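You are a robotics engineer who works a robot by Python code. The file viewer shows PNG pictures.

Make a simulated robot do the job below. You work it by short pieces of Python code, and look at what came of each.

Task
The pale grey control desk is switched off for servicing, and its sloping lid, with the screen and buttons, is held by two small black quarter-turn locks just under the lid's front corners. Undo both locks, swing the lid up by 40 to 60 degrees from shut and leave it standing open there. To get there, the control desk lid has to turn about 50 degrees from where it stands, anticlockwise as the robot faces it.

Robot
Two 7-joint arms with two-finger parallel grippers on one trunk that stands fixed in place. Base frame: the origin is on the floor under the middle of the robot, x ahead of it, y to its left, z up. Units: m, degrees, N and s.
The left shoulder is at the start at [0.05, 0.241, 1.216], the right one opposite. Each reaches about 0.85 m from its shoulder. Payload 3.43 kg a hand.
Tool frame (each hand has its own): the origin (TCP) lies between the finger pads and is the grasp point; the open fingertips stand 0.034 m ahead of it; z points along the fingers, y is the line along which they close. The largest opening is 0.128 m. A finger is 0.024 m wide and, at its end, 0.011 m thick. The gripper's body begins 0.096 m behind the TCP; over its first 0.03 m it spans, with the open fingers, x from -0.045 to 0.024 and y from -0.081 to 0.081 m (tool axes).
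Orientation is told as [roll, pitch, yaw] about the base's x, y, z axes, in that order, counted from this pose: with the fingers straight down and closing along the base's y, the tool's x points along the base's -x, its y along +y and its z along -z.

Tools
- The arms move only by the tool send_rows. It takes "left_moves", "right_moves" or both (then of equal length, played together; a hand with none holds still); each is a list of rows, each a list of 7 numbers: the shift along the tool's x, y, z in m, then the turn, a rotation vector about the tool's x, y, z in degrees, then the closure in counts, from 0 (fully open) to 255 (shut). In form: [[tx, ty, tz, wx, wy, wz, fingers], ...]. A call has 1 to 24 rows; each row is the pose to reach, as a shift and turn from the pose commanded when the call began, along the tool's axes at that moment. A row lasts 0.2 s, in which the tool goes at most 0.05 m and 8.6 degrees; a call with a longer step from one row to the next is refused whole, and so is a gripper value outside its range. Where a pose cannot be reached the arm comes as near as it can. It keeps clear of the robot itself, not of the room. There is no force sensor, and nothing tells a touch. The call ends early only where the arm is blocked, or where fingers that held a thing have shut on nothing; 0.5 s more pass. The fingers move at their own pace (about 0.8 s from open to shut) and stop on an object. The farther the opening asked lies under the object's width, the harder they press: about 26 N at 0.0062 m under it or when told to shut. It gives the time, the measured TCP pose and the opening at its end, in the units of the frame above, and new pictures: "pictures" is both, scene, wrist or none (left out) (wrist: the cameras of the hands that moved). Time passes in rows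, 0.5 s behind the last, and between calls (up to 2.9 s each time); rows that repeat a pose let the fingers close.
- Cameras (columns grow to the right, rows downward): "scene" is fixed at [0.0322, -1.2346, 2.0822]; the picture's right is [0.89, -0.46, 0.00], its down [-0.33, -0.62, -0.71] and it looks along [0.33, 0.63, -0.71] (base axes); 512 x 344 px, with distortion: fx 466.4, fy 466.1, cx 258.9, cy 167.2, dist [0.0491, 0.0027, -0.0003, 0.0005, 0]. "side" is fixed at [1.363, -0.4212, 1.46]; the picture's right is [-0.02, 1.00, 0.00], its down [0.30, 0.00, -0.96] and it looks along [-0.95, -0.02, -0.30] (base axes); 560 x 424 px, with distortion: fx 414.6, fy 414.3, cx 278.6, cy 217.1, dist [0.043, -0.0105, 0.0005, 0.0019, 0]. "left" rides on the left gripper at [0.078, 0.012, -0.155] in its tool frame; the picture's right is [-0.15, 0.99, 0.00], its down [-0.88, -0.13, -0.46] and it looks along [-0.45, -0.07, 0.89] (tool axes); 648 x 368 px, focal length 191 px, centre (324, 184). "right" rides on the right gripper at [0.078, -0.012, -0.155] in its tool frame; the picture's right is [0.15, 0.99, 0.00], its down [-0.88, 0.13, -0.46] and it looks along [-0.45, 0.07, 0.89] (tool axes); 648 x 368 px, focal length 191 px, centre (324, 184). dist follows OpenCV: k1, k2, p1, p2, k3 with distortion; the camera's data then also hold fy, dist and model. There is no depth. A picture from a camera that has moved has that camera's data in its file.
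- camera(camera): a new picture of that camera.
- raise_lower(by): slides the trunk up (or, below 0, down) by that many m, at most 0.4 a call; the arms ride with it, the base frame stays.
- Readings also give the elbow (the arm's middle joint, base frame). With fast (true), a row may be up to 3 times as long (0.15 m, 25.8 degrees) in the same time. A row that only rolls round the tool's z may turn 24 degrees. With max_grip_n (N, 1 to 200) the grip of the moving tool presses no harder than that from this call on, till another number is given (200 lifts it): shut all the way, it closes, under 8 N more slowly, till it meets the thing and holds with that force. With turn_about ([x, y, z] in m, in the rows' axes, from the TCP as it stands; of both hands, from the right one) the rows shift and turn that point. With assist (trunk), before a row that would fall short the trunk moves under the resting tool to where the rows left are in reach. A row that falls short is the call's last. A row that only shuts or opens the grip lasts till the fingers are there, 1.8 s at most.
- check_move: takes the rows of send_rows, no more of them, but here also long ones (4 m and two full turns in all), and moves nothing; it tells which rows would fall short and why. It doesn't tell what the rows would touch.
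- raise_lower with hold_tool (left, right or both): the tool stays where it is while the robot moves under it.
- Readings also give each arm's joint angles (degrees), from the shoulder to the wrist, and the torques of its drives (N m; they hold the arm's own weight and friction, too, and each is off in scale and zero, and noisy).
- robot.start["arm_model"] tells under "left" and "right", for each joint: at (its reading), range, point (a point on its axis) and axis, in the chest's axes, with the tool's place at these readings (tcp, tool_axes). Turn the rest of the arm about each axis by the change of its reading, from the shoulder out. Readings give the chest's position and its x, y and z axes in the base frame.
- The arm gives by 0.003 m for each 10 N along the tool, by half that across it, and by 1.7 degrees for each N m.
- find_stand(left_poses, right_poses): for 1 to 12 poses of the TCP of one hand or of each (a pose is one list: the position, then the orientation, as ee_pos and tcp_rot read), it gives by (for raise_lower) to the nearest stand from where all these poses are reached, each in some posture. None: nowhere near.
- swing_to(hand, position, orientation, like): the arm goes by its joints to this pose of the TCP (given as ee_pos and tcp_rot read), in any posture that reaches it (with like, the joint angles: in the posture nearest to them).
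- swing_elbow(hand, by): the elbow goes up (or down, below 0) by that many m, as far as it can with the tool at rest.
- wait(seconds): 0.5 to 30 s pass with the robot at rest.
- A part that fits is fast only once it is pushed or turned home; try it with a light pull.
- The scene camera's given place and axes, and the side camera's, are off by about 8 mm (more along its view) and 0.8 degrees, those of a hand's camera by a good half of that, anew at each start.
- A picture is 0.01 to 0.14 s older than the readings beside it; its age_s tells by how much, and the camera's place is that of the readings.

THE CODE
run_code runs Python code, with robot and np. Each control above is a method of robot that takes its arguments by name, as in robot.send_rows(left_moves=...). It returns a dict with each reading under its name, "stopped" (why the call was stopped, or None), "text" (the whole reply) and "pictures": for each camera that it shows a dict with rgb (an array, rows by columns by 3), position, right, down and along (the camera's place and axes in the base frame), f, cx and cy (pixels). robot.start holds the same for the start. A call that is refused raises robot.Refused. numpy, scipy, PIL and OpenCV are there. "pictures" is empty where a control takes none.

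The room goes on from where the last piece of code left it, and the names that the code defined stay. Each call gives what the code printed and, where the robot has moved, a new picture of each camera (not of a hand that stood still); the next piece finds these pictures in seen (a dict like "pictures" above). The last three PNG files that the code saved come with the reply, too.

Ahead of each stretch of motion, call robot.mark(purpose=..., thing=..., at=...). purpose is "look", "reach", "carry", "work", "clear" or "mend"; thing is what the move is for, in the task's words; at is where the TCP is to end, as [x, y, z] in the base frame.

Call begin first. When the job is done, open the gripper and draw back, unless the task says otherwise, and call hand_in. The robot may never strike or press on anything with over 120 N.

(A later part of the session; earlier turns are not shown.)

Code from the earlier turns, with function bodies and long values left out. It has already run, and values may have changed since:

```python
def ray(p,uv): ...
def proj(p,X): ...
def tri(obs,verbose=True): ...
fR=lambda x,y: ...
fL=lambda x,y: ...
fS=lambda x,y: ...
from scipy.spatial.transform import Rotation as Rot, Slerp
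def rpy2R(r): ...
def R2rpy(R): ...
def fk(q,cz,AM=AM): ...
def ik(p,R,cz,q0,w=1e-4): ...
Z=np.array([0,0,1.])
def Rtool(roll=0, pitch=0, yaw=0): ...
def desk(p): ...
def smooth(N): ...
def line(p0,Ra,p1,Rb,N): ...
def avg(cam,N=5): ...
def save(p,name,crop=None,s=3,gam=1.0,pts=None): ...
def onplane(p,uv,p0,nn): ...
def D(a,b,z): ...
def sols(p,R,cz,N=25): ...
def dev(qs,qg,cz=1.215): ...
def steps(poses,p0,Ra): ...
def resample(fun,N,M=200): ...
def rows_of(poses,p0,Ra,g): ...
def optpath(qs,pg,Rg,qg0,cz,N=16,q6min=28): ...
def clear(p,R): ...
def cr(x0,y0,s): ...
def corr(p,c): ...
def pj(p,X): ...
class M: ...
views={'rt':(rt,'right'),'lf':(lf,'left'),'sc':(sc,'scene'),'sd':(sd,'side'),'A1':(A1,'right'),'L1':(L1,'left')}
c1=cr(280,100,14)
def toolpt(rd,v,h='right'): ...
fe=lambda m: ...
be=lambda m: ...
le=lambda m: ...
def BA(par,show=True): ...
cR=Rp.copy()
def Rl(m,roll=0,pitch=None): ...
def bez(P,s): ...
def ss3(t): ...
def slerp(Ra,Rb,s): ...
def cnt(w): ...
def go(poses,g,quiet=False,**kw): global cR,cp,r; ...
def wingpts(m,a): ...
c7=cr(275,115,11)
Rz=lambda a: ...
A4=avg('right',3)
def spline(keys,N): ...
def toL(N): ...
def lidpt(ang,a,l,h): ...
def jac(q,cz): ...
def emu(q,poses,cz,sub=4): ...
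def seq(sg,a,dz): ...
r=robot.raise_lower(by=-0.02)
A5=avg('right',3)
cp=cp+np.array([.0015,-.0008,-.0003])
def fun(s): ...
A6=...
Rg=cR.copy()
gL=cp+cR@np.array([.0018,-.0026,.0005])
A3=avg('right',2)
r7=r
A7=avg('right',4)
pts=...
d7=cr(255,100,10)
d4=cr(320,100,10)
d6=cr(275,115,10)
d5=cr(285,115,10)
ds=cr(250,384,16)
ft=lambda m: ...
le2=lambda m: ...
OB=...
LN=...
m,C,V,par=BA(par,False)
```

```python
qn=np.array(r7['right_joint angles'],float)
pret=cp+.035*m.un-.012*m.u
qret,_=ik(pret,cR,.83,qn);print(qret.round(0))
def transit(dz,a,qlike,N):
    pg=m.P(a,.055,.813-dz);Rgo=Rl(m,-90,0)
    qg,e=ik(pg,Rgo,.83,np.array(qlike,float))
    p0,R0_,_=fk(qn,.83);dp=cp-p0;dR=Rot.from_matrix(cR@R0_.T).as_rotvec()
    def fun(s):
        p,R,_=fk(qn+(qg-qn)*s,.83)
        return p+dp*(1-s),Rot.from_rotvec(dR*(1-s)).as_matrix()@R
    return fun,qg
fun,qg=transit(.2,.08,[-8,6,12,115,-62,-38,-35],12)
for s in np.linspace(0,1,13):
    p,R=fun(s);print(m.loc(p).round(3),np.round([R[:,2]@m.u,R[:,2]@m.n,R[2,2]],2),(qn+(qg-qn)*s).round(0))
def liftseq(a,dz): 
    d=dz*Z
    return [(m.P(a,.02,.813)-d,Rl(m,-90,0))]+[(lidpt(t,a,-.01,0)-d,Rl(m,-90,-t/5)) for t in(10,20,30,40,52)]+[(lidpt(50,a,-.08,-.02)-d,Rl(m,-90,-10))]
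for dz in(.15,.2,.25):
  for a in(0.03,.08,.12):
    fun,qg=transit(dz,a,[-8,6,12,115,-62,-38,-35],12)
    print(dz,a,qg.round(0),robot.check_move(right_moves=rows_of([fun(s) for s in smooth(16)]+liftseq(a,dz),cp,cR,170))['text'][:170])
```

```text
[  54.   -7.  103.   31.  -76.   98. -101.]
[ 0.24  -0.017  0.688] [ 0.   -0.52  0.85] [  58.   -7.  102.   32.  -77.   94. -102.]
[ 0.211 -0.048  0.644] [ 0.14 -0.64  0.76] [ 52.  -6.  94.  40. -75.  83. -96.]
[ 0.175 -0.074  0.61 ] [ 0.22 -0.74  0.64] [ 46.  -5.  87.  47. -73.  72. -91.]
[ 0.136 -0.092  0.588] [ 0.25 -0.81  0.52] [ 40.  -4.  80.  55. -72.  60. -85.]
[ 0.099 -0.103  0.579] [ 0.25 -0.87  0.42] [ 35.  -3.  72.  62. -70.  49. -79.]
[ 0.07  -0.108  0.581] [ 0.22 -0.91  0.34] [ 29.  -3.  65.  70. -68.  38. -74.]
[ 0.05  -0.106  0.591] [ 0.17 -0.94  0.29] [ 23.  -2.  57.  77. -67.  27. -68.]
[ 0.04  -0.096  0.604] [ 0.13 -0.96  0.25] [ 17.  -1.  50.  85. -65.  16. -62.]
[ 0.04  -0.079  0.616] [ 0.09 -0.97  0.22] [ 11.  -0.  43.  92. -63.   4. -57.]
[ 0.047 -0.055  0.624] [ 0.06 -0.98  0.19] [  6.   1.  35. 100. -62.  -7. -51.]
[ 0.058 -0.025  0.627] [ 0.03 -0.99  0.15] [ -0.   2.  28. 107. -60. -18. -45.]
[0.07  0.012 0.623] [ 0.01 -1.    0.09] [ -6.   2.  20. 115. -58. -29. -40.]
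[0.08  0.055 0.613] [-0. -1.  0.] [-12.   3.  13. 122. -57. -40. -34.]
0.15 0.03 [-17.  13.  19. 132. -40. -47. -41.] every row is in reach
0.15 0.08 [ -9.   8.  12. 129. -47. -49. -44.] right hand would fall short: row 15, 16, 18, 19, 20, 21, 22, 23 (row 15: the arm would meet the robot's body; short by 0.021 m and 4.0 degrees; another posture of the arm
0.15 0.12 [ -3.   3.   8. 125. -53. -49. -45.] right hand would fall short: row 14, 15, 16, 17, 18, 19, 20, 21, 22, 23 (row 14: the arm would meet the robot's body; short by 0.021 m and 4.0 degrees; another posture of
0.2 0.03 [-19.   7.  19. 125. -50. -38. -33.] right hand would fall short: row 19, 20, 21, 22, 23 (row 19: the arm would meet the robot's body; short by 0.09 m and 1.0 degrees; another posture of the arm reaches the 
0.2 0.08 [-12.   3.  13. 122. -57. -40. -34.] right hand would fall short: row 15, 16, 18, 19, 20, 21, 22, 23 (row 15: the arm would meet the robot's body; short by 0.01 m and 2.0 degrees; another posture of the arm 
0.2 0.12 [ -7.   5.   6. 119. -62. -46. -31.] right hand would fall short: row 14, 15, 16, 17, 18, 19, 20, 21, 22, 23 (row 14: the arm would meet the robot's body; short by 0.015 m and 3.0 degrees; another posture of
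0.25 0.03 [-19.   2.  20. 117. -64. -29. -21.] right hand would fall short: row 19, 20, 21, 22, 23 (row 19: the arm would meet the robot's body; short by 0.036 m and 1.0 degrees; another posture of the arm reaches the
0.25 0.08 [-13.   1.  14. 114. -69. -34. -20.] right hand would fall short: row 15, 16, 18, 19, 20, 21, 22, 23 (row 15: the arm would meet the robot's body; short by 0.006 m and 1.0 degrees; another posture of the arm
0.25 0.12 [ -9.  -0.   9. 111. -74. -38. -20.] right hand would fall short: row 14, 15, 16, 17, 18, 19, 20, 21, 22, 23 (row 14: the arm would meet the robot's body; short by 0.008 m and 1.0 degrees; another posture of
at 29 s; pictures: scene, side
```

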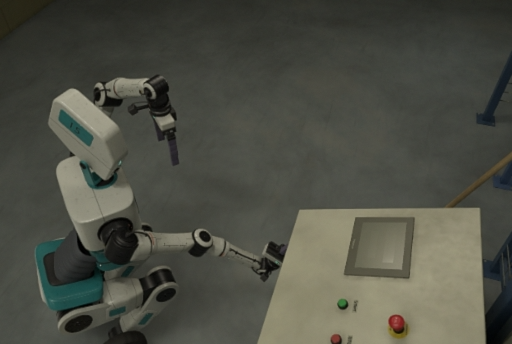

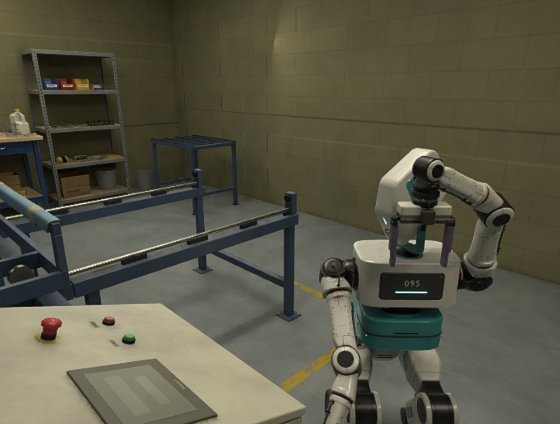

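```python
import time
def transit2(dz,a,yaw=0,k=1.):
    pg=m.P(a,.05,.813-dz);Rgo=Rl(m,-90,0)
    ctrl=[cp,cp+.06*m.un-.03*m.u,m.P(a,-.01,.813-dz-.02),pg]
    def fun(s):
        t=np.clip(s/k,0,1)
        return bez(ctrl,s),Rot.from_rotvec(Z*np.radians(yaw)*np.sin(np.pi*t)).as_matrix()@slerp(cR,Rgo,t**1.15)
    return fun
t0=time.time()
for dz in(.15,.22):
  for a in(-.1,-.05,0,.04):
    for yaw in(0,12):
        fun=transit2(dz,a,yaw);pp=[fun(s) for s in smooth(14)]
        Q=emu(qn,pp+liftseq(a,dz),.83,2)
        print(dz,a,yaw,Q[13].round(0),Q[17].round(0),Q[19].round(0),robot.check_move(right_moves=rows_of(pp+liftseq(a,dz),cp,cR,170))['text'].replace('right hand would fall short: ','')[:110])
print(time.time()-t0)
```

```text
0.15 -0.1 0 [  51.  -17.  103.  132. -139.   71.    8.] [  85.    6.   51.  129. -205.   97.   33.] [ 116.   19.   32.   75. -221.   86.   54.] every row is in reach
0.15 -0.1 12 [  48.  -17.  101.  132. -139.   69.   10.] [  83.    7.   50.  129. -204.   98.   35.] [ 115.   20.   30.   75. -219.   88.   55.] every row is in reach
0.15 -0.05 0 [  58.  -26.  104.  133. -140.   66.    1.] [  99.  -15.   61.  130. -218.   79.   19.] [ 123.    2.   51.   76. -242.   72.   48.] row 16, 17, 18, 19, 20, 21 (row 16: the arm would meet the robot's body; short by 0.013 m and 0.0 degrees; ano
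0.15 -0.05 12 [  55.  -26.  102.  133. -140.   64.    3.] [  96.  -14.   58.  130. -217.   81.   22.] [ 121.    3.   48.   76. -240.   74.   49.] row 16, 17, 18, 19, 20, 21 (row 16: the arm would meet the robot's body; short by 0.013 m and 0.0 degrees; ano
0.15 0 0 [  64.  -34.  106.  133. -139.   59.   -8.] [ 113.  -31.   76.  130. -223.   59.   11.] [ 133.  -10.   71.   75. -262.   56.   49.] row 16, 17, 18, 19, 20, 21 (row 16: the arm would meet the robot's body; short by 0.006 m and 0.0 degrees; ano
0.15 0 12 [  61.  -35.  103.  133. -140.   57.   -5.] [ 110.  -30.   73.  130. -223.   61.   13.] [ 131.   -9.   68.   75. -259.   58.   49.] row 16, 17, 18, 19, 20, 21 (row 16: the arm would meet the robot's body; short by 0.006 m and 0.0 degrees; ano
0.15 0.04 0 [  69.  -40.  108.  131. -137.   52.  -15.] [ 125.  -39.   90.  128. -223.   45.    6.] [ 141.  -15.   88.   74. -279.   43.   55.] row 16, 17, 18, 19, 20, 21 (row 16: the arm would meet the robot's body; short by 0.031 m and 1.0 degrees; ano
0.15 0.04 12 [  66.  -41.  104.  131. -138.   51.  -12.] [ 121.  -39.   87.  128. -224.   47.    9.] [ 139.  -15.   84.   74. -275.   46.   55.] row 16, 17, 18, 19, 20, 21 (row 16: joint 5, 7 at its end (1 is at the shoulder); short by 0.022 m and 1.0 deg
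0.22 -0.1 0 [  44.  -19.  107.  122. -127.   64.   -0.] [  75.    2.   62.  135. -194.   94.   31.] [ 104.   17.   37.   90. -216.   89.   49.] every row is in reach
0.22 -0.1 12 [  43.  -19.  106.  122. -126.   64.    1.] [  74.    3.   61.  135. -194.   94.   32.] [ 103.   18.   36.   90. -215.   89.   49.] every row is in reach
0.22 -0.05 0 [  50.  -26.  107.  123. -127.   60.   -7.] [  89.  -16.   68.  137. -204.   79.   17.] [ 114.   -2.   53.   91. -235.   73.   40.] row 17, 18, 19, 20, 21 (row 17: joint 5 at its end (1 is at the shoulder); short by 0.055 m and 1.0 degrees; a
0.22 -0.05 12 [  49.  -27.  106.  123. -127.   59.   -6.] [  87.  -16.   67.  137. -204.   80.   18.] [ 113.   -1.   52.   91. -234.   74.   41.] row 17, 18, 19, 20, 21 (row 17: joint 5 at its end (1 is at the shoulder); short by 0.055 m and 1.0 degrees; a
0.22 0 0 [  55.  -33.  109.  123. -125.   55.  -15.] [ 102.  -31.   80.  136. -207.   62.    7.] [ 126.  -15.   73.   91. -251.   54.   37.] row 17, 18, 19, 20, 21 (row 17: joint 5 at its end (1 is at the shoulder); short by 0.044 m and 1.0 degrees; a
0.22 0 12 [  54.  -34.  107.  123. -125.   54.  -14.] [ 101.  -31.   79.  136. -208.   63.    8.] [ 125.  -14.   71.   91. -250.   55.   38.] row 17, 18, 19, 20, 21 (row 17: joint 5 at its end (1 is at the shoulder); short by 0.044 m and 1.0 degrees; a
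0.22 0.04 0 [  60.  -38.  110.  121. -123.   51.  -23.] [ 112.  -39.   91.  134. -206.   50.    1.] [ 138.  -20.   91.   89. -264.   38.   40.] row 17, 18, 19, 20, 21 (row 17: joint 5, 7 at its end (1 is at the shoulder); short by 0.062 m and 2.0 degrees
0.22 0.04 12 [  58.  -39.  108.  121. -123.   50.  -22.] [ 110.  -39.   90.  134. -207.   50.    3.] [ 136.  -20.   89.   89. -263.   40.   40.] row 17, 18, 19, 20, 21 (row 17: joint 5, 7 at its end (1 is at the shoulder); short by 0.062 m and 2.0 degrees
11.05124568939209
at 29 s; pictures: scene, side
```

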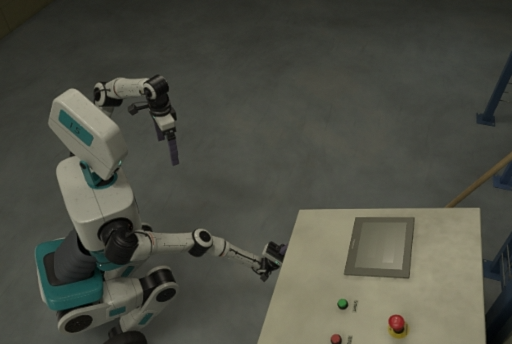

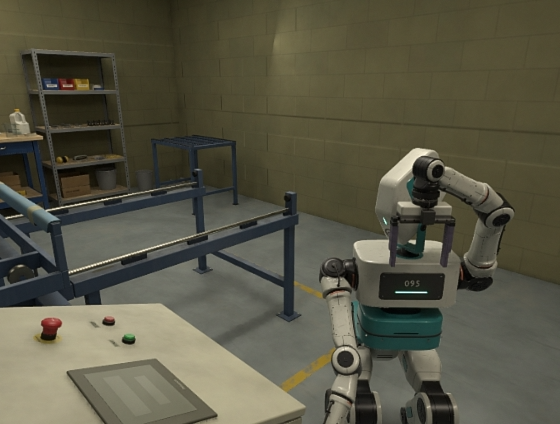

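```python
def swivel(q,cz,q3):
    q=q.copy();p,R,_=fk(q,cz)
    while abs(q[2]-q3)>1:
        P,RR,J=jac(q,cz);v=np.linalg.svd(J)[2][-1];v*=np.sign(v[2])*np.sign(q3-q[2])
        q=q+2*v+np.linalg.pinv(J)@np.r_[p-P,Rot.from_matrix(R@RR.T).as_rotvec()]
    return q
for q3 in(70,50,35,20,0):
    qe=swivel(qn,.83,q3);print(qe.round(0),(fk(qe,.83)[2][3]-fk(qn,.83)[2][3]).round(3))
    for a in(-.08,-.04,0,.04):
        dz=.22;fun=transit2(dz,a,0);pp=[fun(s) for s in smooth(14)]
        Q=emu(qe,pp+liftseq(a,dz),.83,3);print('    ',a,Q[13].round(0),fk(Q[13],.83)[2][3].round(2),Q[16].round(0),Q[17].round(0),Q[19].round(0))
```

```text
[  49.   -6.   70.   32.  -46.   86. -106.] [-0.021 -0.002 -0.029]
     -0.08 [-35.  16.  32. 122. -49. -29. -13.] [-0.11 -0.33  0.58] [-46.  47.  60. 141.   4. -63. -30.] [-43.  62.  79. 136.  27. -77. -40.] [-36. 100.  92.  90.  43. -84. -59.]
     -0.04 [-30.  15.  26. 123. -51. -34. -16.] [-0.08 -0.33  0.56] [-28.  47.  45. 142.  -1. -72. -38.] [-18.  65.  55. 137.  20. -86. -42.] [-11. 106.  58.  91.  48. -80. -48.]
     0 [-23.   9.  23. 123. -52. -33. -25.] [-0.05 -0.3   0.54] [ -7.  39.  30. 141.  -8. -77. -50.] [ 15.  56.  27. 136.   9. -95. -53.] [ 93.  59. -24.  91.  17. -97. -69.]
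     0.04 [   1.  -25.   43.  121.    3.  -14. -112.] [ 0.07 -0.12  0.54] [  33.  -19.   41.  139.  -16.  -62. -116.] [  54.  -10.   35.  134.  -28.  -80. -120.] [  94.    7.   27.   89.  -41.  -86. -113.]
[  44.   -3.   50.   32.  -26.   83. -111.] [-0.034 -0.014 -0.044]
     -0.08 [-23.  -1.  42. 122. -17. -17. -59.] [-0.06 -0.25  0.54] [-19.  33.  53. 141.   8. -66. -59.] [ -8.  55.  58. 136.  23. -85. -58.] [ -1. 102.  52.  90.  49. -79. -54.]
     -0.04 [-17.  -6.  39. 123. -19. -18. -65.] [-0.03 -0.22  0.53] [ -3.  26.  42. 142.   0. -71. -69.] [ 17.  46.  38. 137.  10. -93. -68.] [ 92.  63. -20.  91.  21. -96. -72.]
     0 [-11. -12.  37. 123. -23. -18. -71.] [ 0.01 -0.19  0.53] [  9.  15.  33. 141.  -9. -73. -80.] [ 33.  29.  27. 136.  -5. -96. -83.] [ 87.  41.  -0.  91.  -4. -99. -88.]
     0.04 [ -5. -18.  36. 121. -26. -16. -77.] [ 0.04 -0.16  0.53] [ 18.   2.  28. 139. -19. -70. -89.] [ 42.  12.  24. 134. -20. -91. -96.] [ 89.  24.  10.  89. -23. -95. -98.]
[  41.   -0.   35.   32.  -10.   82. -115.] [-0.042 -0.027 -0.052]
     -0.08 [-18.  -6.  47. 122.   4. -16. -85.] [-0.03 -0.23  0.53] [ -2.  21.  52. 141.  10. -69. -80.] [ 14.  44.  49. 136.  16. -91. -75.] [ 25. 117.   9.  91.  63. -64. -44.]
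     -0.04 [-12. -11.  44. 123.   1. -17. -90.] [-0.   -0.19  0.53] [ 11.  12.  45. 142.   1. -72. -90.] [ 32.  30.  37. 137.   1. -95. -89.] [ 87.  47.   1.  91.   2. -99. -89.]
     0 [ -6. -17.  42. 123.  -3. -16. -96.] [ 0.03 -0.16  0.53] [ 20.  -0.  39. 141.  -9. -70. -99.] [  43.   13.   32.  136.  -14.  -93. -102.] [  89.   28.   12.   91.  -19.  -96. -101.]
     0.04 [  -1.  -23.   41.  121.   -6.  -14. -101.] [ 0.06 -0.13  0.54] [  28.  -13.   37.  139.  -17.  -64. -108.] [  50.   -3.   31.  134.  -26.  -84. -112.] [  92.   12.   22.   89.  -35.  -89. -109.]
[  40.    3.   20.   32.    5.   81. -119.] [-0.049 -0.042 -0.057]
     -0.08 [ -13.  -10.   51.  122.   23.  -17. -108.] [-0.01 -0.2   0.53] [ 13.  11.  55. 141.  11. -72. -98.] [ 30.  32.  46. 136.   9. -95. -93.] [ 87.  55.  -0.  91.  11. -98. -87.]
     -0.04 [  -7.  -16.   49.  123.   20.  -18. -113.] [ 0.03 -0.17  0.53] [  23.    0.   50.  142.    1.  -72. -108.] [  44.   16.   40.  137.   -7.  -95. -107.] [  89.   33.   13.   91.  -14.  -98. -103.]
     0 [  -2.  -22.   48.  123.   16.  -17. -119.] [ 0.05 -0.14  0.54] [  32.  -12.   47.  141.   -7.  -67. -118.] [  53.   -1.   39.  136.  -20.  -87. -119.] [  93.   16.   24.   91.  -32.  -91. -113.]
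     0.04 [   3.  -27.   46.  121.   14.  -15. -125.] [ 0.08 -0.11  0.55] [  39.  -25.   47.  139.  -14.  -59. -126.] [  60.  -17.   40.  134.  -30.  -76. -128.] [  98.    1.   33.   89.  -47.  -81. -118.]
[  39.    9.    0.   32.   26.   83. -125.] [-0.054 -0.065 -0.058]
     -0.08 [  -1.  -18.   63.  122.   46.  -26. -141.] [ 0.06 -0.16  0.53] [  30.    0.   62.  141.   10.  -76. -120.] [  47.   18.   49.  136.   -2.  -97. -115.] [  90.   37.   16.   91.  -11.  -98. -106.]
     -0.04 [   5.  -24.   62.  123.   44.  -26. -147.] [ 0.08 -0.13  0.54] [  40.  -12.   60.  142.    2.  -72. -130.] [  58.    1.   47.  137.  -15.  -90. -128.] [  96.   18.   27.   91.  -31.  -92. -118.]
     0 [  10.  -29.   60.  122.   42.  -24. -153.] [ 0.11 -0.1   0.56] [  49.  -24.   61.  141.   -5.  -65. -140.] [  68.  -16.   50.  136.  -26.  -79. -139.] [ 101.    2.   38.   91.  -47.  -81. -126.]
     0.04 [  14.  -34.   58.  121.   41.  -20. -160.] [ 0.12 -0.08  0.57] [  57.  -36.   64.  139.   -8.  -56. -148.] [  76.  -30.   56.  134.  -32.  -65. -146.] [ 108.  -10.   50.   89.  -59.  -69. -128.]
at 29 s; pictures: none, as the robot has not moved
```

```python
robot.mark(purpose='clear',thing='left quarter-turn lock',at=cp.tolist())
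go([(cp,cR)],cnt(.04),max_grip_n=200)
robot.mark(purpose='reach',thing='control desk lid',at=m.P(0,.025,.81).tolist())
r=robot.swing_elbow(hand='right',by=-0.035);print(r['text'])
r8=r;qe=np.array(r['right_joint angles'],float)
A8=avg('right',3);save(corr(A8,C['right']),'a.png',(265,115,385,215),9,0.55,pts=[m.und(m.La+i*m.wl,m.sl,m.h1) for i in(-1,0,1)])
for dz in(.16,.22):
  for a in(-.06,-.03,0,.03):
        fun=transit2(dz,a,0);pp=[fun(s) for s in smooth(14)]
        Q=emu(qe,pp+liftseq(a,dz),.83,3)
        print(dz,a,Q[13].round(0),Q[17].round(0),Q[19].round(0),np.abs(np.diff(Q[:14],axis=0)).max().round(),robot.check_move(right_moves=rows_of(pp+liftseq(a,dz),cp,cR,170))['text'].replace('right hand would fall short: ','')[:110])
```

```text
stopped None | t 30.1 err mm [-2.5  1.4  0.4] deg [-0.04  0.01  0.1 ] w 0.0399 
 q [57.7, -6.1, 101.8, 30.8, -76.6, 94.4, -102.7] 
 tau [13.28, 1.75, -2.93, 0.6, -0.08, 0.43, -0.01] elbow [0.3087, -0.2261, 0.6611] cz 0.83
time: 31.3
left_ee_pos: [0.3018, -0.0427, 1.0123]
left_tcp_rot: [0.0, 0.0, 0.0]
left_gripper_width: 0.1281
left_joint angles: [153.7, -4.7, -99.5, 52.7, -28.0, 115.1, -113.2]
left_joint torques: [8.12, 6.49, 1.93, -3.55, -0.07, -0.01, 0.09]
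left_elbow: [0.1917, 0.1944, 1.102]
right_ee_pos: [0.6188, -0.4201, 0.689]
right_tcp_rot: [-148.6, 0.3, 44.7]
right_gripper_width: 0.0399
right_joint angles: [49.4, -5.4, 70.1, 30.6, -45.9, 87.1, -106.8]
right_joint torques: [13.79, 1.32, -2.38, 4.42, -0.11, 0.32, -0.05]
right_elbow: [0.2919, -0.2317, 0.6357]
trunk travel left (down, up): [-0.002, 0.399]
chest position: [-0.0005, 0.0005, 0.8319]
chest axes: [[1.0, 0.0, 0.0], [0.0, 1.0, 0.0], [0.0, 0.0, 1.0]]
0.16 -0.06 [-42.  32.  30. 132. -40. -48. -11.] [-36.  74.  80. 131.  33. -86. -41.] [-29. 111.  88.  78.  44. -85. -61.] 40.0 row 17, 18, 19, 20, 21 (row 17: joint 5 at its end (1 is at the shoulder); short by 0.101 m and 2.0 degrees; a
0.16 -0.03 [  25.  -29.   74.  132. -144.   42.   26.] [  77.   -5.   45.  131. -210.   90.   42.] [ 110.   11.   32.   78. -225.   84.   59.] 35.0 row 16, 17, 18, 19, 20, 21 (row 16: joint 5 at its end (1 is at the shoulder); short by 0.006 m and 0.0 degree
0.16 0 [  23.  -32.   67.  131. -149.   36.   29.] [  79.  -14.   45.  131. -215.   82.   40.] [ 111.    4.   37.   78. -232.   79.   59.] 45.0 row 17, 18, 19, 20, 21 (row 17: joint 5 at its end (1 is at the shoulder); short by 0.099 m and 2.0 degrees; a
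0.16 0.03 [  30.  -38.   70.  130. -147.   35.   19.] [  88.  -27.   54.  130. -222.   69.   33.] [ 117.   -6.   49.   77. -245.   69.   57.] 42.0 row 16, 17, 18, 19, 20, 21 (row 16: joint 5, 7 at its end (1 is at the shoulder); short by 0.011 m and 1.0 deg
0.22 -0.06 [-33.  15.  29. 123. -50. -31. -15.] [-31.  64.  67. 136.  24. -82. -41.] [-23. 102.  75.  91.  45. -83. -54.] 28.0 row 17, 18, 19, 20, 21 (row 17: joint 5 at its end (1 is at the shoulder); short by 0.052 m and 1.0 degrees; a
0.22 -0.03 [-28.  13.  25. 123. -51. -34. -19.] [ -9.  65.  47. 137.  18. -88. -43.] [ -4. 109.  46.  91.  51. -77. -45.] 29.0 row 17, 18, 19, 20, 21 (row 17: the arm would meet the robot's body; short by 0.055 m and 1.0 degrees; another
0.22 0 [-23.  10.  22. 123. -52. -34. -24.] [ 14.  57.  27. 136.   9. -95. -52.] [ 94.  59. -25.  91.  18. -97. -68.] 32.0 row 17, 18, 19, 20, 21 (row 17: joint 5 at its end (1 is at the shoulder); short by 0.044 m and 1.0 degrees; a
0.22 0.03 [-16.   0.  23. 121. -52. -29. -35.] [ 31.  39.  18. 135.  -5. -98. -69.] [ 88.  43.  -9.  90.  -0. -99. -80.] 29.0 row 17, 18, 19, 20, 21 (row 17: joint 5, 7 at its end (1 is at the shoulder); short by 0.058 m and 2.0 degrees
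at 31 s; pictures: scene, right, side, a.png
```

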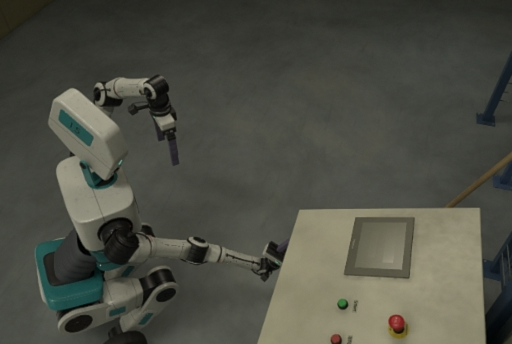

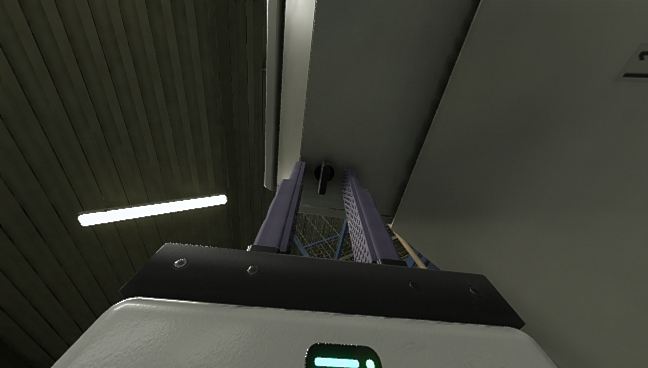

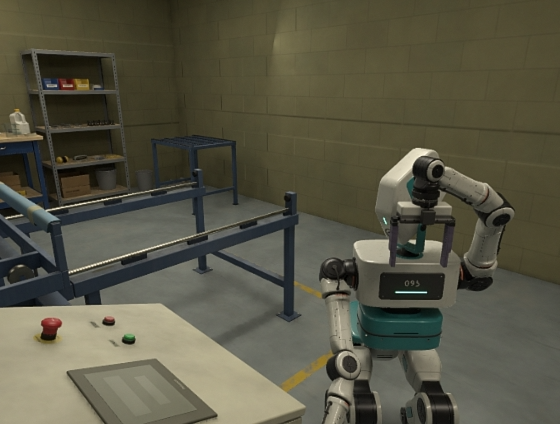

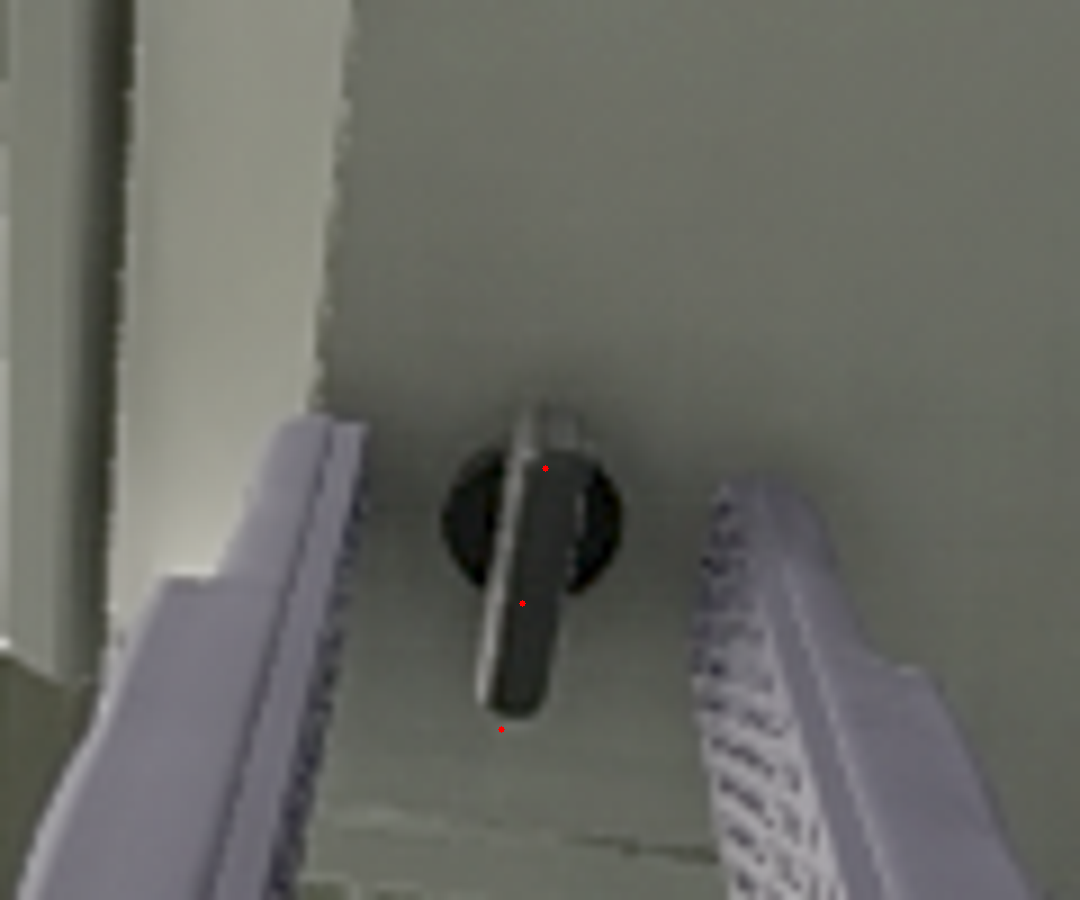

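```python
for dz in(.22,):
  for a in(-.02,.02):
    for k,yaw in[(1,-5),(1,-10),(1,-16),(.85,0),(.7,0),(.55,0),(.85,-6),(.7,-6)]:
        fun=transit2(dz,a,yaw,k);pp=[fun(s) for s in smooth(16)]
        Q=emu(qe,pp+liftseq(a,dz),.83,3)
        print(dz,a,k,yaw,Q[15].round(0),Q[19].round(0),Q[21].round(0),np.abs(np.diff(Q[:16],axis=0)).max().round(),robot.check_move(right_moves=rows_of(pp+liftseq(a,dz),cp,cR,170))['text'].replace('right hand would fall short: ','')[:100])
```

```text
0.22 -0.02 1 -5 [-23.   6.  28. 123. -47. -28. -30.] [  5.  59.  36. 137.  14. -92. -50.] [  9. 118.  24.  91.  58. -69. -37.] 25.0 row 19, 20, 21, 22, 23 (row 19: joint 5 at its end (1 is at the shoulder); short by 0.056 m and 1.0 
0.22 -0.02 1 -10 [-22.   3.  29. 123. -45. -26. -34.] [  8.  57.  35. 137.  13. -92. -53.] [ 10. 119.  21.  91.  60. -68. -36.] 21.0 row 19, 20, 21, 22, 23 (row 19: joint 5 at its end (1 is at the shoulder); short by 0.053 m and 1.0 
0.22 -0.02 1 -16 [-20.   0.  31. 123. -41. -24. -40.] [ 11.  54.  34. 137.  11. -93. -56.] [ 91.  58. -17.  91.  16. -98. -73.] 19.0 row 19, 20, 21, 22, 23 (row 19: joint 5 at its end (1 is at the shoulder); short by 0.052 m and 1.0 
0.22 -0.02 0.85 0 [-24.   6.  27. 123. -48. -29. -29.] [  4.  60.  37. 137.  14. -92. -50.] [  8. 118.  25.  91.  58. -69. -37.] 28.0 row 19, 20, 21, 22, 23 (row 19: joint 5 at its end (1 is at the shoulder); short by 0.052 m and 1.0 
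0.22 -0.02 0.7 0 [-25.   9.  26. 123. -49. -31. -26.] [  2.  61.  38. 137.  15. -91. -48.] [  6. 116.  28.  91.  57. -71. -38.] 43.0 row 19, 20, 21, 22, 23 (row 19: joint 5 at its end (1 is at the shoulder); short by 0.052 m and 1.0 
0.22 -0.02 0.55 0 [-20.   0.  31. 123. -41. -24. -41.] [ 12.  54.  34. 137.  11. -93. -57.] [ 92.  60. -20.  91.  18. -97. -71.] 38.0 row 19, 20, 21, 22, 23 (row 19: joint 5 at its end (1 is at the shoulder); short by 0.052 m and 1.0 
0.22 -0.02 0.85 -6 [-22.   4.  29. 123. -45. -27. -33.] [  7.  58.  35. 137.  13. -92. -52.] [ 10. 119.  22.  91.  60. -68. -36.] 25.0 row 19, 20, 21, 22, 23 (row 19: joint 5 at its end (1 is at the shoulder); short by 0.052 m and 1.0 
0.22 -0.02 0.7 -6 [-21.   1.  31. 123. -42. -24. -39.] [ 11.  55.  34. 137.  11. -93. -55.] [ 93.  61. -22.  91.  19. -97. -70.] 33.0 row 19, 20, 21, 22, 23 (row 19: joint 5 at its end (1 is at the shoulder); short by 0.051 m and 1.0 
0.22 0.02 1 -5 [-17.   0.  24. 122. -50. -29. -36.] [ 28.  43.  20. 135.  -2. -97. -66.] [ 89.  47. -11.  90.   4. -99. -78.] 23.0 row 19, 20, 21, 22, 23 (row 19: the arm would meet the robot's body; short by 0.059 m and 2.0 degree
0.22 0.02 1 -10 [-16.  -2.  26. 122. -48. -26. -40.] [ 29.  40.  20. 135.  -3. -97. -69.] [ 89.  45.  -9.  90.   2. -99. -79.] 20.0 row 19, 20, 21, 22, 23 (row 19: the arm would meet the robot's body; short by 0.059 m and 2.0 degree
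0.22 0.02 1 -16 [-14.  -5.  28. 122. -44. -24. -46.] [ 31.  37.  21. 135.  -4. -97. -72.] [ 88.  43.  -7.  90.  -0. -99. -81.] 19.0 row 19, 20, 21, 22, 23 (row 19: the arm would meet the robot's body; short by 0.058 m and 1.0 degree
0.22 0.02 0.85 0 [-16.  -3.  27. 122. -47. -26. -41.] [ 29.  40.  20. 135.  -3. -97. -69.] [ 88.  45.  -9.  90.   2. -99. -80.] 26.0 row 19, 20, 21, 22, 23 (row 19: the arm would meet the robot's body; short by 0.059 m and 2.0 degree
0.22 0.02 0.7 0 [-13.  -8.  30. 122. -41. -22. -51.] [ 32.  34.  21. 135.  -6. -97. -75.] [ 88.  42.  -5.  90.  -2. -99. -83.] 28.0 row 19, 20, 21, 22, 23 (row 19: the arm would meet the robot's body; short by 0.059 m and 2.0 degree
0.22 0.02 0.55 0 [-12.  -9.  31. 122. -39. -21. -54.] [ 33.  33.  22. 135.  -7. -97. -77.] [ 88.  41.  -4.  90.  -4. -99. -84.] 36.0 row 19, 20, 21, 22, 23 (row 19: joint 5 at its end (1 is at the shoulder); short by 0.084 m and 1.0 
0.22 0.02 0.85 -6 [-16.  -1.  26. 122. -49. -27. -38.] [ 29.  41.  20. 135.  -2. -97. -68.] [ 89.  46. -10.  90.   3. -99. -79.] 29.0 row 19, 20, 21, 22, 23 (row 19: the arm would meet the robot's body; short by 0.059 m and 2.0 degree
0.22 0.02 0.7 -6 [-15.  -4.  27. 122. -46. -25. -43.] [ 30.  39.  20. 135.  -4. -97. -70.] [ 88.  45.  -8.  90.   1. -99. -80.] 34.0 row 19, 20, 21, 22, 23 (row 19: the arm would meet the robot's body; short by 0.059 m and 2.0 degree
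at 31 s; pictures: scene, side
```

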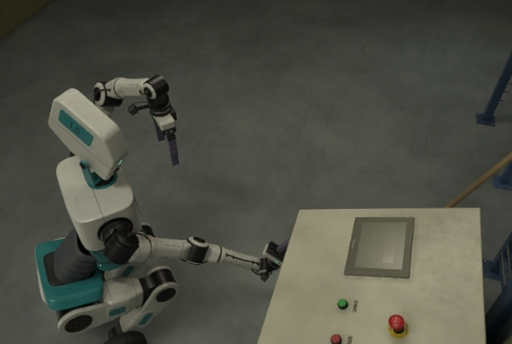

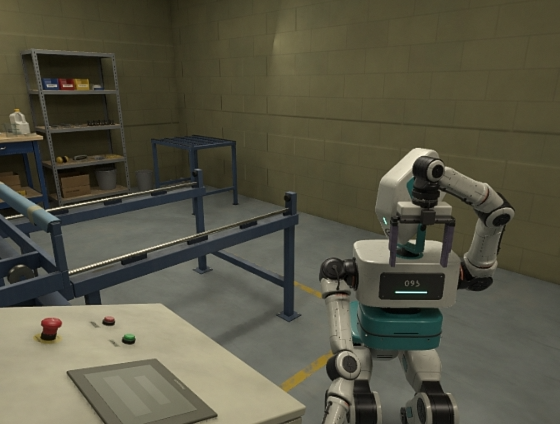

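```python
def liftseq(a,dz,pe=-10,ro=-90): 
    d=dz*Z
    return [(m.P(a,.022,.813)-d,Rl(m,ro,0))]+[(lidpt(t,a,-.005,0)-d,Rl(m,ro,pe*t/50)) for t in(7,14,21,28,35,43,52)]+[(lidpt(50,a,0,0)+.07*m.n-d,Rl(m,ro,pe))]
import re
def short(t): 
    if t.startswith('every'): return 'OK'
    mm=re.search(r'\(row (\d+): (.*?); short by ([\d.]+)',t);return mm.group(1)+':'+('body' if 'body' in mm.group(2) else mm.group(2)[:10])+':'+mm.group(3)
for dz in(.11,.16,.24,.34):
  for a in(-.2,-.16,-.12,-.08,0,.1):
    fun=transit2(dz,a,0,1);pp=[fun(s) for s in smooth(12)]
    print(dz,a,[short(robot.check_move(right_moves=rows_of(pp+liftseq(a,dz,pe),cp,cR,170))['text']) for pe in(-15,0,20)])
```

```text
0.11 -0.2 ['OK', 'OK', 'OK']
0.11 -0.16 ['OK', 'OK', 'OK']
0.11 -0.12 ['OK', 'OK', 'OK']
0.11 -0.08 ['15:joint 5 at:0.072', '15:joint 5 at:0.047', '15:joint 5 at:0.017']
0.11 0 ['14:body:0.014', '15:joint 5 at:0.072', '15:joint 5, 7:0.049']
0.11 0.1 ['14:joint 5, 7:0.04', '14:joint 5, 7:0.032', '14:joint 5, 7:0.01']
0.16 -0.2 ['OK', 'OK', 'OK']
0.16 -0.16 ['OK', 'OK', 'OK']
0.16 -0.12 ['OK', 'OK', 'OK']
0.16 -0.08 ['15:joint 5 at:0.025', '15:joint 5 at:0.007', '16:joint 5 at:0.01']
0.16 0 ['15:joint 5 at:0.046', '15:joint 5 at:0.02', '16:joint 5, 7:0.044']
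0.16 0.1 ['15:joint 5, 7:0.072', '15:joint 5, 7:0.05', '16:joint 5, 7:0.072']
0.24 -0.2 ['OK', 'OK', 'OK']
0.24 -0.16 ['OK', 'OK', 'OK']
0.24 -0.12 ['OK', 'OK', '20:joint 5 at:0.008']
0.24 -0.08 ['16:joint 5 at:0.036', '17:joint 5 at:0.061', '18:joint 5 at:0.036']
0.24 0 ['16:joint 5 at:0.051', '16:joint 5 at:0.01', '18:joint 5, 7:0.06']
0.24 0.1 ['15:joint 5, 7:0.007', '16:joint 5, 7:0.041', '17:joint 5, 7:0.024']
0.34 -0.2 ['OK', 'OK', 'OK']
0.34 -0.16 ['OK', 'OK', 'OK']
0.34 -0.12 ['OK', 'OK', 'OK']
0.34 -0.08 ['17:joint 5 at:0.033', '18:joint 5 at:0.035', '20:joint 5 at:0.012']
0.34 0 ['17:joint 5, 7:0.05', '18:body:0.05', '20:joint 5, 7:0.034']
0.34 0.1 ['17:joint 5, 7:0.067', '17:joint 5, 7:0.012', '20:joint 5, 7:0.092']
at 31 s; pictures: scene, side
```

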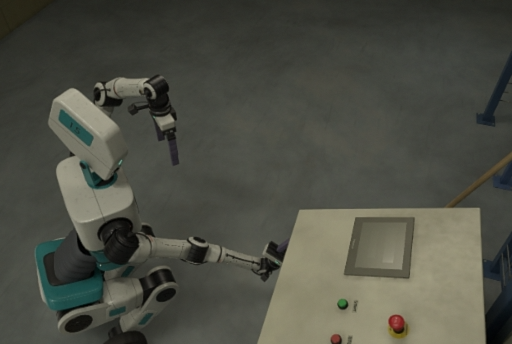

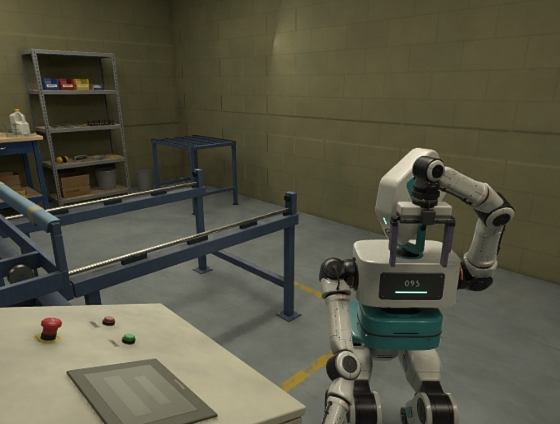

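```python
a0=-.165;dz=.17
pg=m.P(a0,.052,.812-dz);Rgo=Rl(m,-90,0)
ctrl=[cp.copy(),cp+.08*m.un-.04*m.u,m.P(a0+.05,.0,.62),pg];Rs=cR.copy()
pp=[(bez(ctrl,s),slerp(Rs,Rgo,s**1.3)) for s in smooth(16)]
FP=np.array([[x,y,.034] for x in(-.012,.012) for y in(-.036,.036)])
for p,R in pp:
    X=p+FP@R.T;print(m.loc(p).round(3),round(((X-m.und(0,0))@m.un).min(),3),round(((X-m.o)@m.n).min(),3))
ck=robot.check_move(right_moves=rows_of(pp+liftseq(a0,dz)[:8],cp,cR,170))['text'];st=steps(pp,cp,cR);print(ck,st)
if ck.startswith('every') and st[0]<.05 and st[1]<8.6:
    robot.mark(purpose='reach',thing='control desk lid',at=(pg+dz*Z).tolist())
    go(pp,[cnt(.04)]*5+[cnt(.046)]*11)
    if not r['stopped'] and np.linalg.norm(r['right_ee_pos']-pg)<.006:
        r9=r;A9=avg('right',4)
        r=robot.raise_lower(by=dz);print(r['text']);cp=cp+dz*Z
        r10=r;A10=avg('right',4)
        pts=[f(a) for a in(-m.Wl,a0,0) for f in(lambda a:m.lid(a,0),lambda a:m.P(a,m.bl,m.zb),lambda a:m.und(a,0),lambda a:m.P(a,m.bt,m.zt))]
        save(corr(A9,C['right']),'a.png',(120,0,420,260),4,0.6,pts=pts)
        save(corr(A10,C['right']),'b.png',(260,0,440,240),5,0.7,pts=pts)
```

```text
[ 0.238 -0.015  0.685] 0.012 -0.064
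[ 0.232 -0.011  0.678] 0.02 -0.06
[ 0.216 -0.005  0.667] 0.031 -0.054
[0.19  0.001 0.656] 0.042 -0.048
[0.158 0.005 0.647] 0.05 -0.044
[0.122 0.009 0.64 ] 0.056 -0.041
[0.082 0.011 0.635] 0.06 -0.038
[0.041 0.014 0.631] 0.062 -0.035
[-0.     0.016  0.629] 0.064 -0.031
[-0.04   0.02   0.629] 0.065 -0.026
[-0.078  0.024  0.63 ] 0.065 -0.02
[-0.111  0.03   0.632] 0.066 -0.012
[-0.138  0.037  0.635] 0.067 -0.002
[-0.155  0.045  0.639] 0.068 0.008
[-0.163  0.05   0.641] 0.07 0.015
[-0.165  0.052  0.642] 0.07 0.018
every row is in reach (np.float64(0.04148467772366331), np.float64(5.567943754184641))
stopped None | t 33.1 err mm [-289.4   -0.1   44.3] deg [44.    0.22 -0.31] w 0.0458 
 q [30.7, -19.7, 66.5, 73.8, -41.6, 60.8, -84.9] 
 tau [10.13, 0.48, -3.65, 6.93, 0.25, 0.57, -0.08] elbow [0.21, -0.1539, 0.5798] cz 0.8321
time: 33.1
left_ee_pos: [0.3018, -0.0428, 1.0123]
left_tcp_rot: [0.0, 0.0, 0.0]
left_gripper_width: 0.1281
left_joint angles: [153.6, -4.7, -99.5, 52.7, -28.0, 115.1, -113.2]
left_joint torques: [8.7, 6.51, 1.96, -3.83, -0.06, -0.07, 0.1]
left_elbow: [0.1917, 0.1944, 1.102]
right_ee_pos: [0.5192, -0.4837, 0.6421]
right_tcp_rot: [-134.0, 0.2, 44.6]
right_gripper_width: 0.0458
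right_joint angles: [30.7, -19.7, 66.5, 73.8, -41.6, 60.8, -84.9]
right_joint torques: [10.13, 0.48, -3.65, 6.93, 0.25, 0.57, -0.08]
right_elbow: [0.21, -0.1539, 0.5798]
right hand out of reach, approached as far as the arm can: row 6 (row 6: the arm would meet the robot's body; short by 0.003 m and 0.0 degrees)
right joints allow a turn about the tool's z of: [0.0, 0.0]
trunk travel left (down, up): [-0.002, 0.399]
chest position: [-0.0005, 0.0005, 0.8321]
chest axes: [[1.0, 0.0, 0.0], [0.0, 1.0, 0.0], [0.0, 0.0, 1.0]]
at 33 s; pictures: scene, right, side
```

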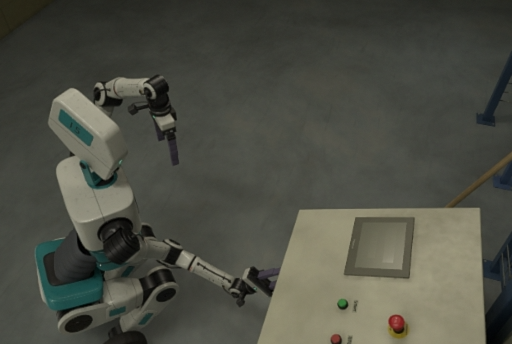

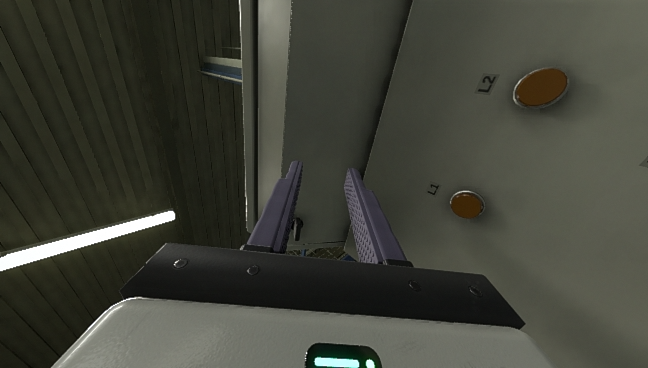

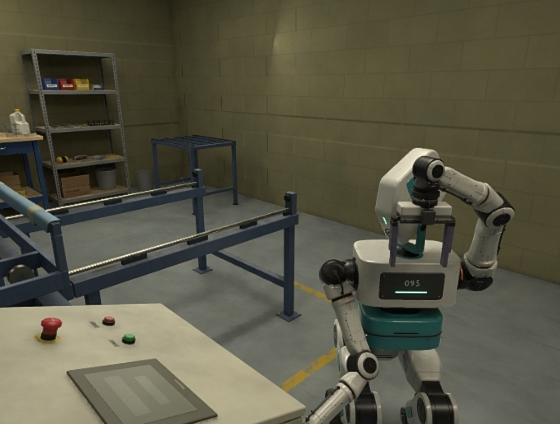

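```python
r9=r;cp=np.array(r['right_ee_pos']);cR=pp[5][1].copy();print(m.loc(cp),m.loc(pp[5][0]),Rot.from_matrix(cR.T@rpy2R(r['right_tcp_rot'])).as_rotvec(degrees=True))
qe=np.array(r['right_joint angles'],float)
A9=avg('right',4)
def transit3(a,dz,pw,N=14,b=.052):
    pg=m.P(a,b,.812-dz);ctrl=[cp.copy(),m.P(a+.03,.008,.64),pg];Rs=cR.copy()
    return [(bez(ctrl,s),slerp(Rs,Rl(m,-90,0),s**pw)) for s in smooth(N)]
for pw in(1,1.5,2):
    pq=transit3(a0,dz,pw);Q=emu(qe,pq+liftseq(a0,dz),.832,3)
    print(pw,steps(pq,cp,cR),Q[:,1].round(0),Q[13].round(0),Q[17].round(0),Q[21].round(0),short(robot.check_move(right_moves=rows_of(pq+liftseq(a0,dz),cp,cR,170))['text']))
for q3 in(50,35,20,0):
    q_=swivel(qe,.832,q3);print(q_.round(0),(fk(q_,.83)[2][3]-fk(qe,.83)[2][3]).round(3))
    for a in(-.165,-.05,0.02):
        Q=emu(q_,transit3(a,dz,1.3)+liftseq(a,dz),.832,3);print('    ',a,Q[:,1].min().round(),Q[13].round(0),Q[17].round(0),Q[21].round(0))
```

```text
[0.12440307 0.00765857 0.6421    ] [0.12184699 0.00862537 0.63986131] [ 0.19641683  0.10076829 -0.06130646]
1 (np.float64(0.039610003204421575), np.float64(3.9821575389500548)) [-20. -20. -20. -19. -16. -14. -10.  -5.   1.   7.  13.  16.  18.  19.  24.  34.  39.  43.  48.  56.  69.  66.  74.] [-47.  19.  49. 125. -30. -22. -17.] [-80.  43.  95. 134.  23. -45. -24.] [-154.   66.  198.   75.   67.  -67.  -65.] 1:body:0.007
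1.5 (np.float64(0.039610003204421575), np.float64(5.402300300262876)) [-20. -19. -18. -16. -15. -13. -11.  -9.  -5.   1.   9.  15.  18.  19.  24.  34.  39.  43.  48.  55.  67.  65.  71.] [-47.  19.  49. 125. -31. -22. -16.] [-81.  43.  95. 134.  23. -45. -23.] [-153.   65.  196.   75.   69.  -65.  -64.] 2:body:0.019
2 (np.float64(0.039610003204421575), np.float64(6.51625779100917)) [-19. -18. -17. -15. -13. -12. -11.  -9.  -7.  -3.   5.  13.  18.  19.  25.  34.  39.  43.  47.  54.  66.  64.  70.] [-47.  19.  48. 125. -32. -22. -15.] [-81.  43.  95. 134.  23. -45. -23.] [-153.   64.  194.   75.   69.  -65.  -64.] OK
[ 22. -15.  51.  74. -24.  55. -95.] [-0.033 -0.023 -0.024]
     -0.165 -15.0 [-38.  12.  53. 125.  -6. -18. -49.] [-54.  43.  86. 134.  30. -54. -47.] [-51. 104. 126.  75.  37. -87. -81.]
     -0.05 -15.0 [-19.  -0.  40. 130. -14. -28. -66.] [  4.  38.  44. 140.   8. -83. -68.] [123.  68. -58.  81.  33. -90. -66.]
     0.02 -20.0 [ -7. -12.  34. 129. -21. -27. -77.] [ 27.  15.  29. 139. -14. -84. -89.] [ 98.  30.   2.  80. -16. -96. -95.]
[  15.   -7.   35.   74.   -2.   53. -108.] [-0.064 -0.061 -0.042]
     -0.165 -7.0 [-30.   6.  57. 125.  18. -19. -79.] [-26.  40.  77. 134.  33. -66. -68.] [-23. 102.  90.  75.  46. -82. -76.]
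     -0.05 -10.0 [-10. -10.  47. 130.   7. -27. -95.] [ 22.  21.  44. 140.   3. -85. -92.] [ 99.  46.  -6.  81.   1. -98. -91.]
     0.02 -22.0 [   1.  -22.   43.  129.   -1.  -25. -106.] [  39.   -4.   37.  139.  -18.  -78. -111.] [ 100.   17.   17.   80.  -33.  -90. -107.]
[  10.    2.   20.   74.   21.   55. -121.] [-0.087 -0.107 -0.049]
     -0.165 0.0 [ -20.    0.   63.  124.   38.  -25. -107.] [ -3.  35.  72. 134.  31. -76. -85.] [  1. 104.  59.  75.  52. -78. -72.]
     -0.05 -18.0 [   1.  -18.   57.  130.   25.  -30. -123.] [  38.    7.   49.  140.   -2.  -85. -113.] [ 100.   32.   11.   81.  -18.  -96. -106.]
     0.02 -30.0 [  11.  -30.   53.  129.   19.  -27. -134.] [  53.  -19.   48.  139.  -19.  -72. -131.] [ 106.    6.   32.   80.  -48.  -81. -117.]
[   7.   17.    1.   74.   48.   63. -136.] [-0.102 -0.176 -0.04 ]
     -0.165 16.0 [ -56.   27.   46.  124.  135.   29. -174.] [ -93.   42.   99.  134.  197.   42. -190.] [-152.   46.  169.   75.  271.   46. -240.]
     -0.05 5.0 [ -33.   19.   30.  130.  142.   39. -205.] [ -25.   55.   55.  140.  192.   78. -221.] [ -15.  111.   65.   81.  230.   80. -235.]
     0.02 -6.0 [ -18.    8.   22.  129.  138.   40. -220.] [  15.   38.   23.  139.  174.   89. -242.] [ 100.   44.  -17.   80.  182.   97. -260.]
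at 33 s; pictures: scene, side
```

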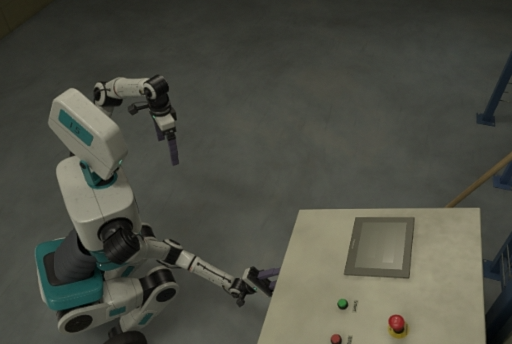

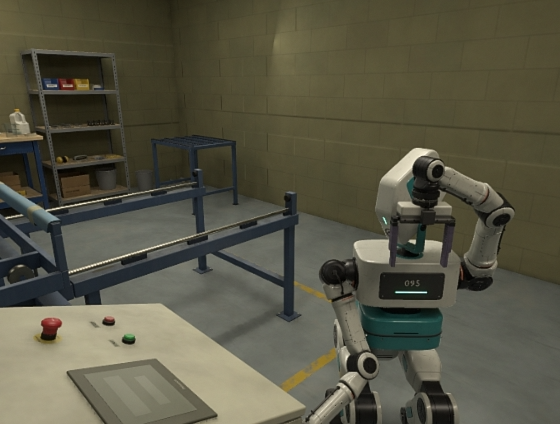

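```python
robot.mark(purpose='mend',thing='control desk lid',at=cp.tolist())
r=robot.swing_elbow(hand='right',by=-0.045);print(r['text'])
qe=np.array(r['right_joint angles'],float);cp=np.array(r['right_ee_pos']);print(m.loc(cp))
for dz_ in(.17,.24):
  for a in(-.165,-.1,-.05,0.02):
    print(dz_,a,[short(robot.check_move(right_moves=rows_of(transit3(a,dz_,pw)+liftseq(a,dz_),cp,cR,170))['text']) for pw in(1,1.5,2)])
```

```text
time: 33.6
left_ee_pos: [0.3017, -0.0427, 1.0123]
left_tcp_rot: [0.0, 0.0, 0.0]
left_gripper_width: 0.1281
left_joint angles: [153.7, -4.7, -99.5, 52.8, -28.0, 115.1, -113.2]
left_joint torques: [8.12, 7.09, 2.15, -3.78, -0.05, -0.03, 0.09]
left_elbow: [0.1917, 0.1944, 1.102]
right_ee_pos: [0.5194, -0.4834, 0.6421]
right_tcp_rot: [-134.1, 0.2, 44.5]
right_gripper_width: 0.0458
right_joint angles: [30.8, -19.7, 66.6, 73.7, -41.5, 61.0, -85.0]
right_joint torques: [10.15, 0.88, -3.9, 7.0, 0.09, 0.54, 0.0]
right_elbow: [0.21, -0.1539, 0.5798]
right hand out of reach, approached as far as the arm can: row 1
trunk travel left (down, up): [-0.002, 0.399]
chest position: [-0.0005, 0.0005, 0.8321]
chest axes: [[1.0, 0.0, 0.0], [0.0, 1.0, 0.0], [0.0, 0.0, 1.0]]
[0.12475651 0.00772985 0.6421    ]
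0.17 -0.165 ['1:body:0.007', '2:body:0.019', 'OK']
0.17 -0.1 ['1:body:0.005', '1:body:0.005', '2:body:0.011']
0.17 -0.05 ['1:body:0.003', '1:body:0.003', '1:body:0.003']
0.17 0.02 ['2:body:0.008', '2:body:0.008', '3:body:0.009']
0.24 -0.165 ['1:body:0.007', '2:body:0.019', '9:body:0.023']
0.24 -0.1 ['1:body:0.005', '1:body:0.005', '2:body:0.011']
0.24 -0.05 ['1:body:0.003', '1:body:0.003', '1:body:0.003']
0.24 0.02 ['2:body:0.008', '2:body:0.008', '3:body:0.009']
at 34 s; pictures: scene, side
```

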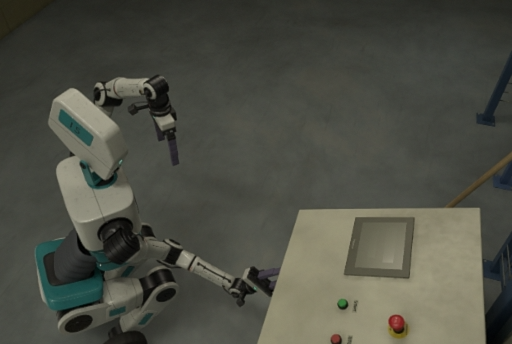

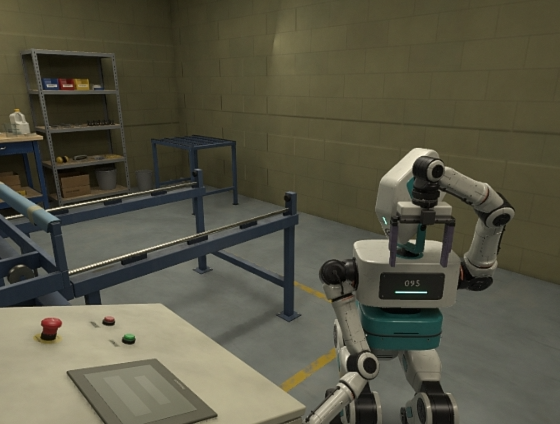

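```python
def transit4(a,dz,s0,bm,zm,N=14,pert=np.zeros(3)):
    pg=m.P(a,.052,.812-dz);ctrl=[cp.copy(),m.P(a+.02,bm,zm),pg];Rs=cR.copy()
    out=[]
    for s in smooth(N):
        t=np.clip((s-s0)/(1-s0),0,1)
        out.append((bez(ctrl,s)+pert*min(1,s*4),slerp(Rs,Rl(m,-90,0),t**1.4)))
    return out
for dz_,zm in[(.17,.64),(.13,.66)]:
  for s0 in(0.05,.2):
    for bm in(0,-.03):
        print(dz_,s0,bm,np.round(steps(transit4(a0,dz_,s0,bm,zm),cp,cR),3),[short(robot.check_move(right_moves=rows_of(transit4(a0,dz_,s0,bm,zm,14,pt)+liftseq(a0,dz_),cp,cR,170))['text']) for pt in(0*Z,.012*m.n,-.012*Z,.015*m.u,.012*Z)])
```

```text
0.17 0.05 0 [0.041 5.39 ] ['8:body:0.025', '4:body:0.022', '8:body:0.026', 'OK', '8:body:0.013']
0.17 0.05 -0.03 [0.041 5.39 ] ['OK', '8:body:0.013', 'OK', 'OK', 'OK']
0.17 0.2 0 [0.041 6.285] ['OK', '8:body:0.025', 'OK', '8:body:0.026', '8:body:0.025']
0.17 0.2 -0.03 [0.041 6.285] ['9:body:0.011', '8:body:0.025', '9:body:0.022', '9:body:0.022', 'OK']
0.13 0.05 0 [0.041 5.39 ] ['OK', '2:body:0.019', '8:body:0.013', '8:body:0.013', '3:body:0.03']
0.13 0.05 -0.03 [0.041 5.39 ] ['OK', 'OK', 'OK', 'OK', 'OK']
0.13 0.2 0 [0.041 6.285] ['8:body:0.013', '2:body:0.019', '8:body:0.025', '8:body:0.027', '8:body:0.012']
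0.13 0.2 -0.03 [0.041 6.285] ['OK', 'OK', 'OK', 'OK', 'OK']
at 34 s; pictures: scene, side
```

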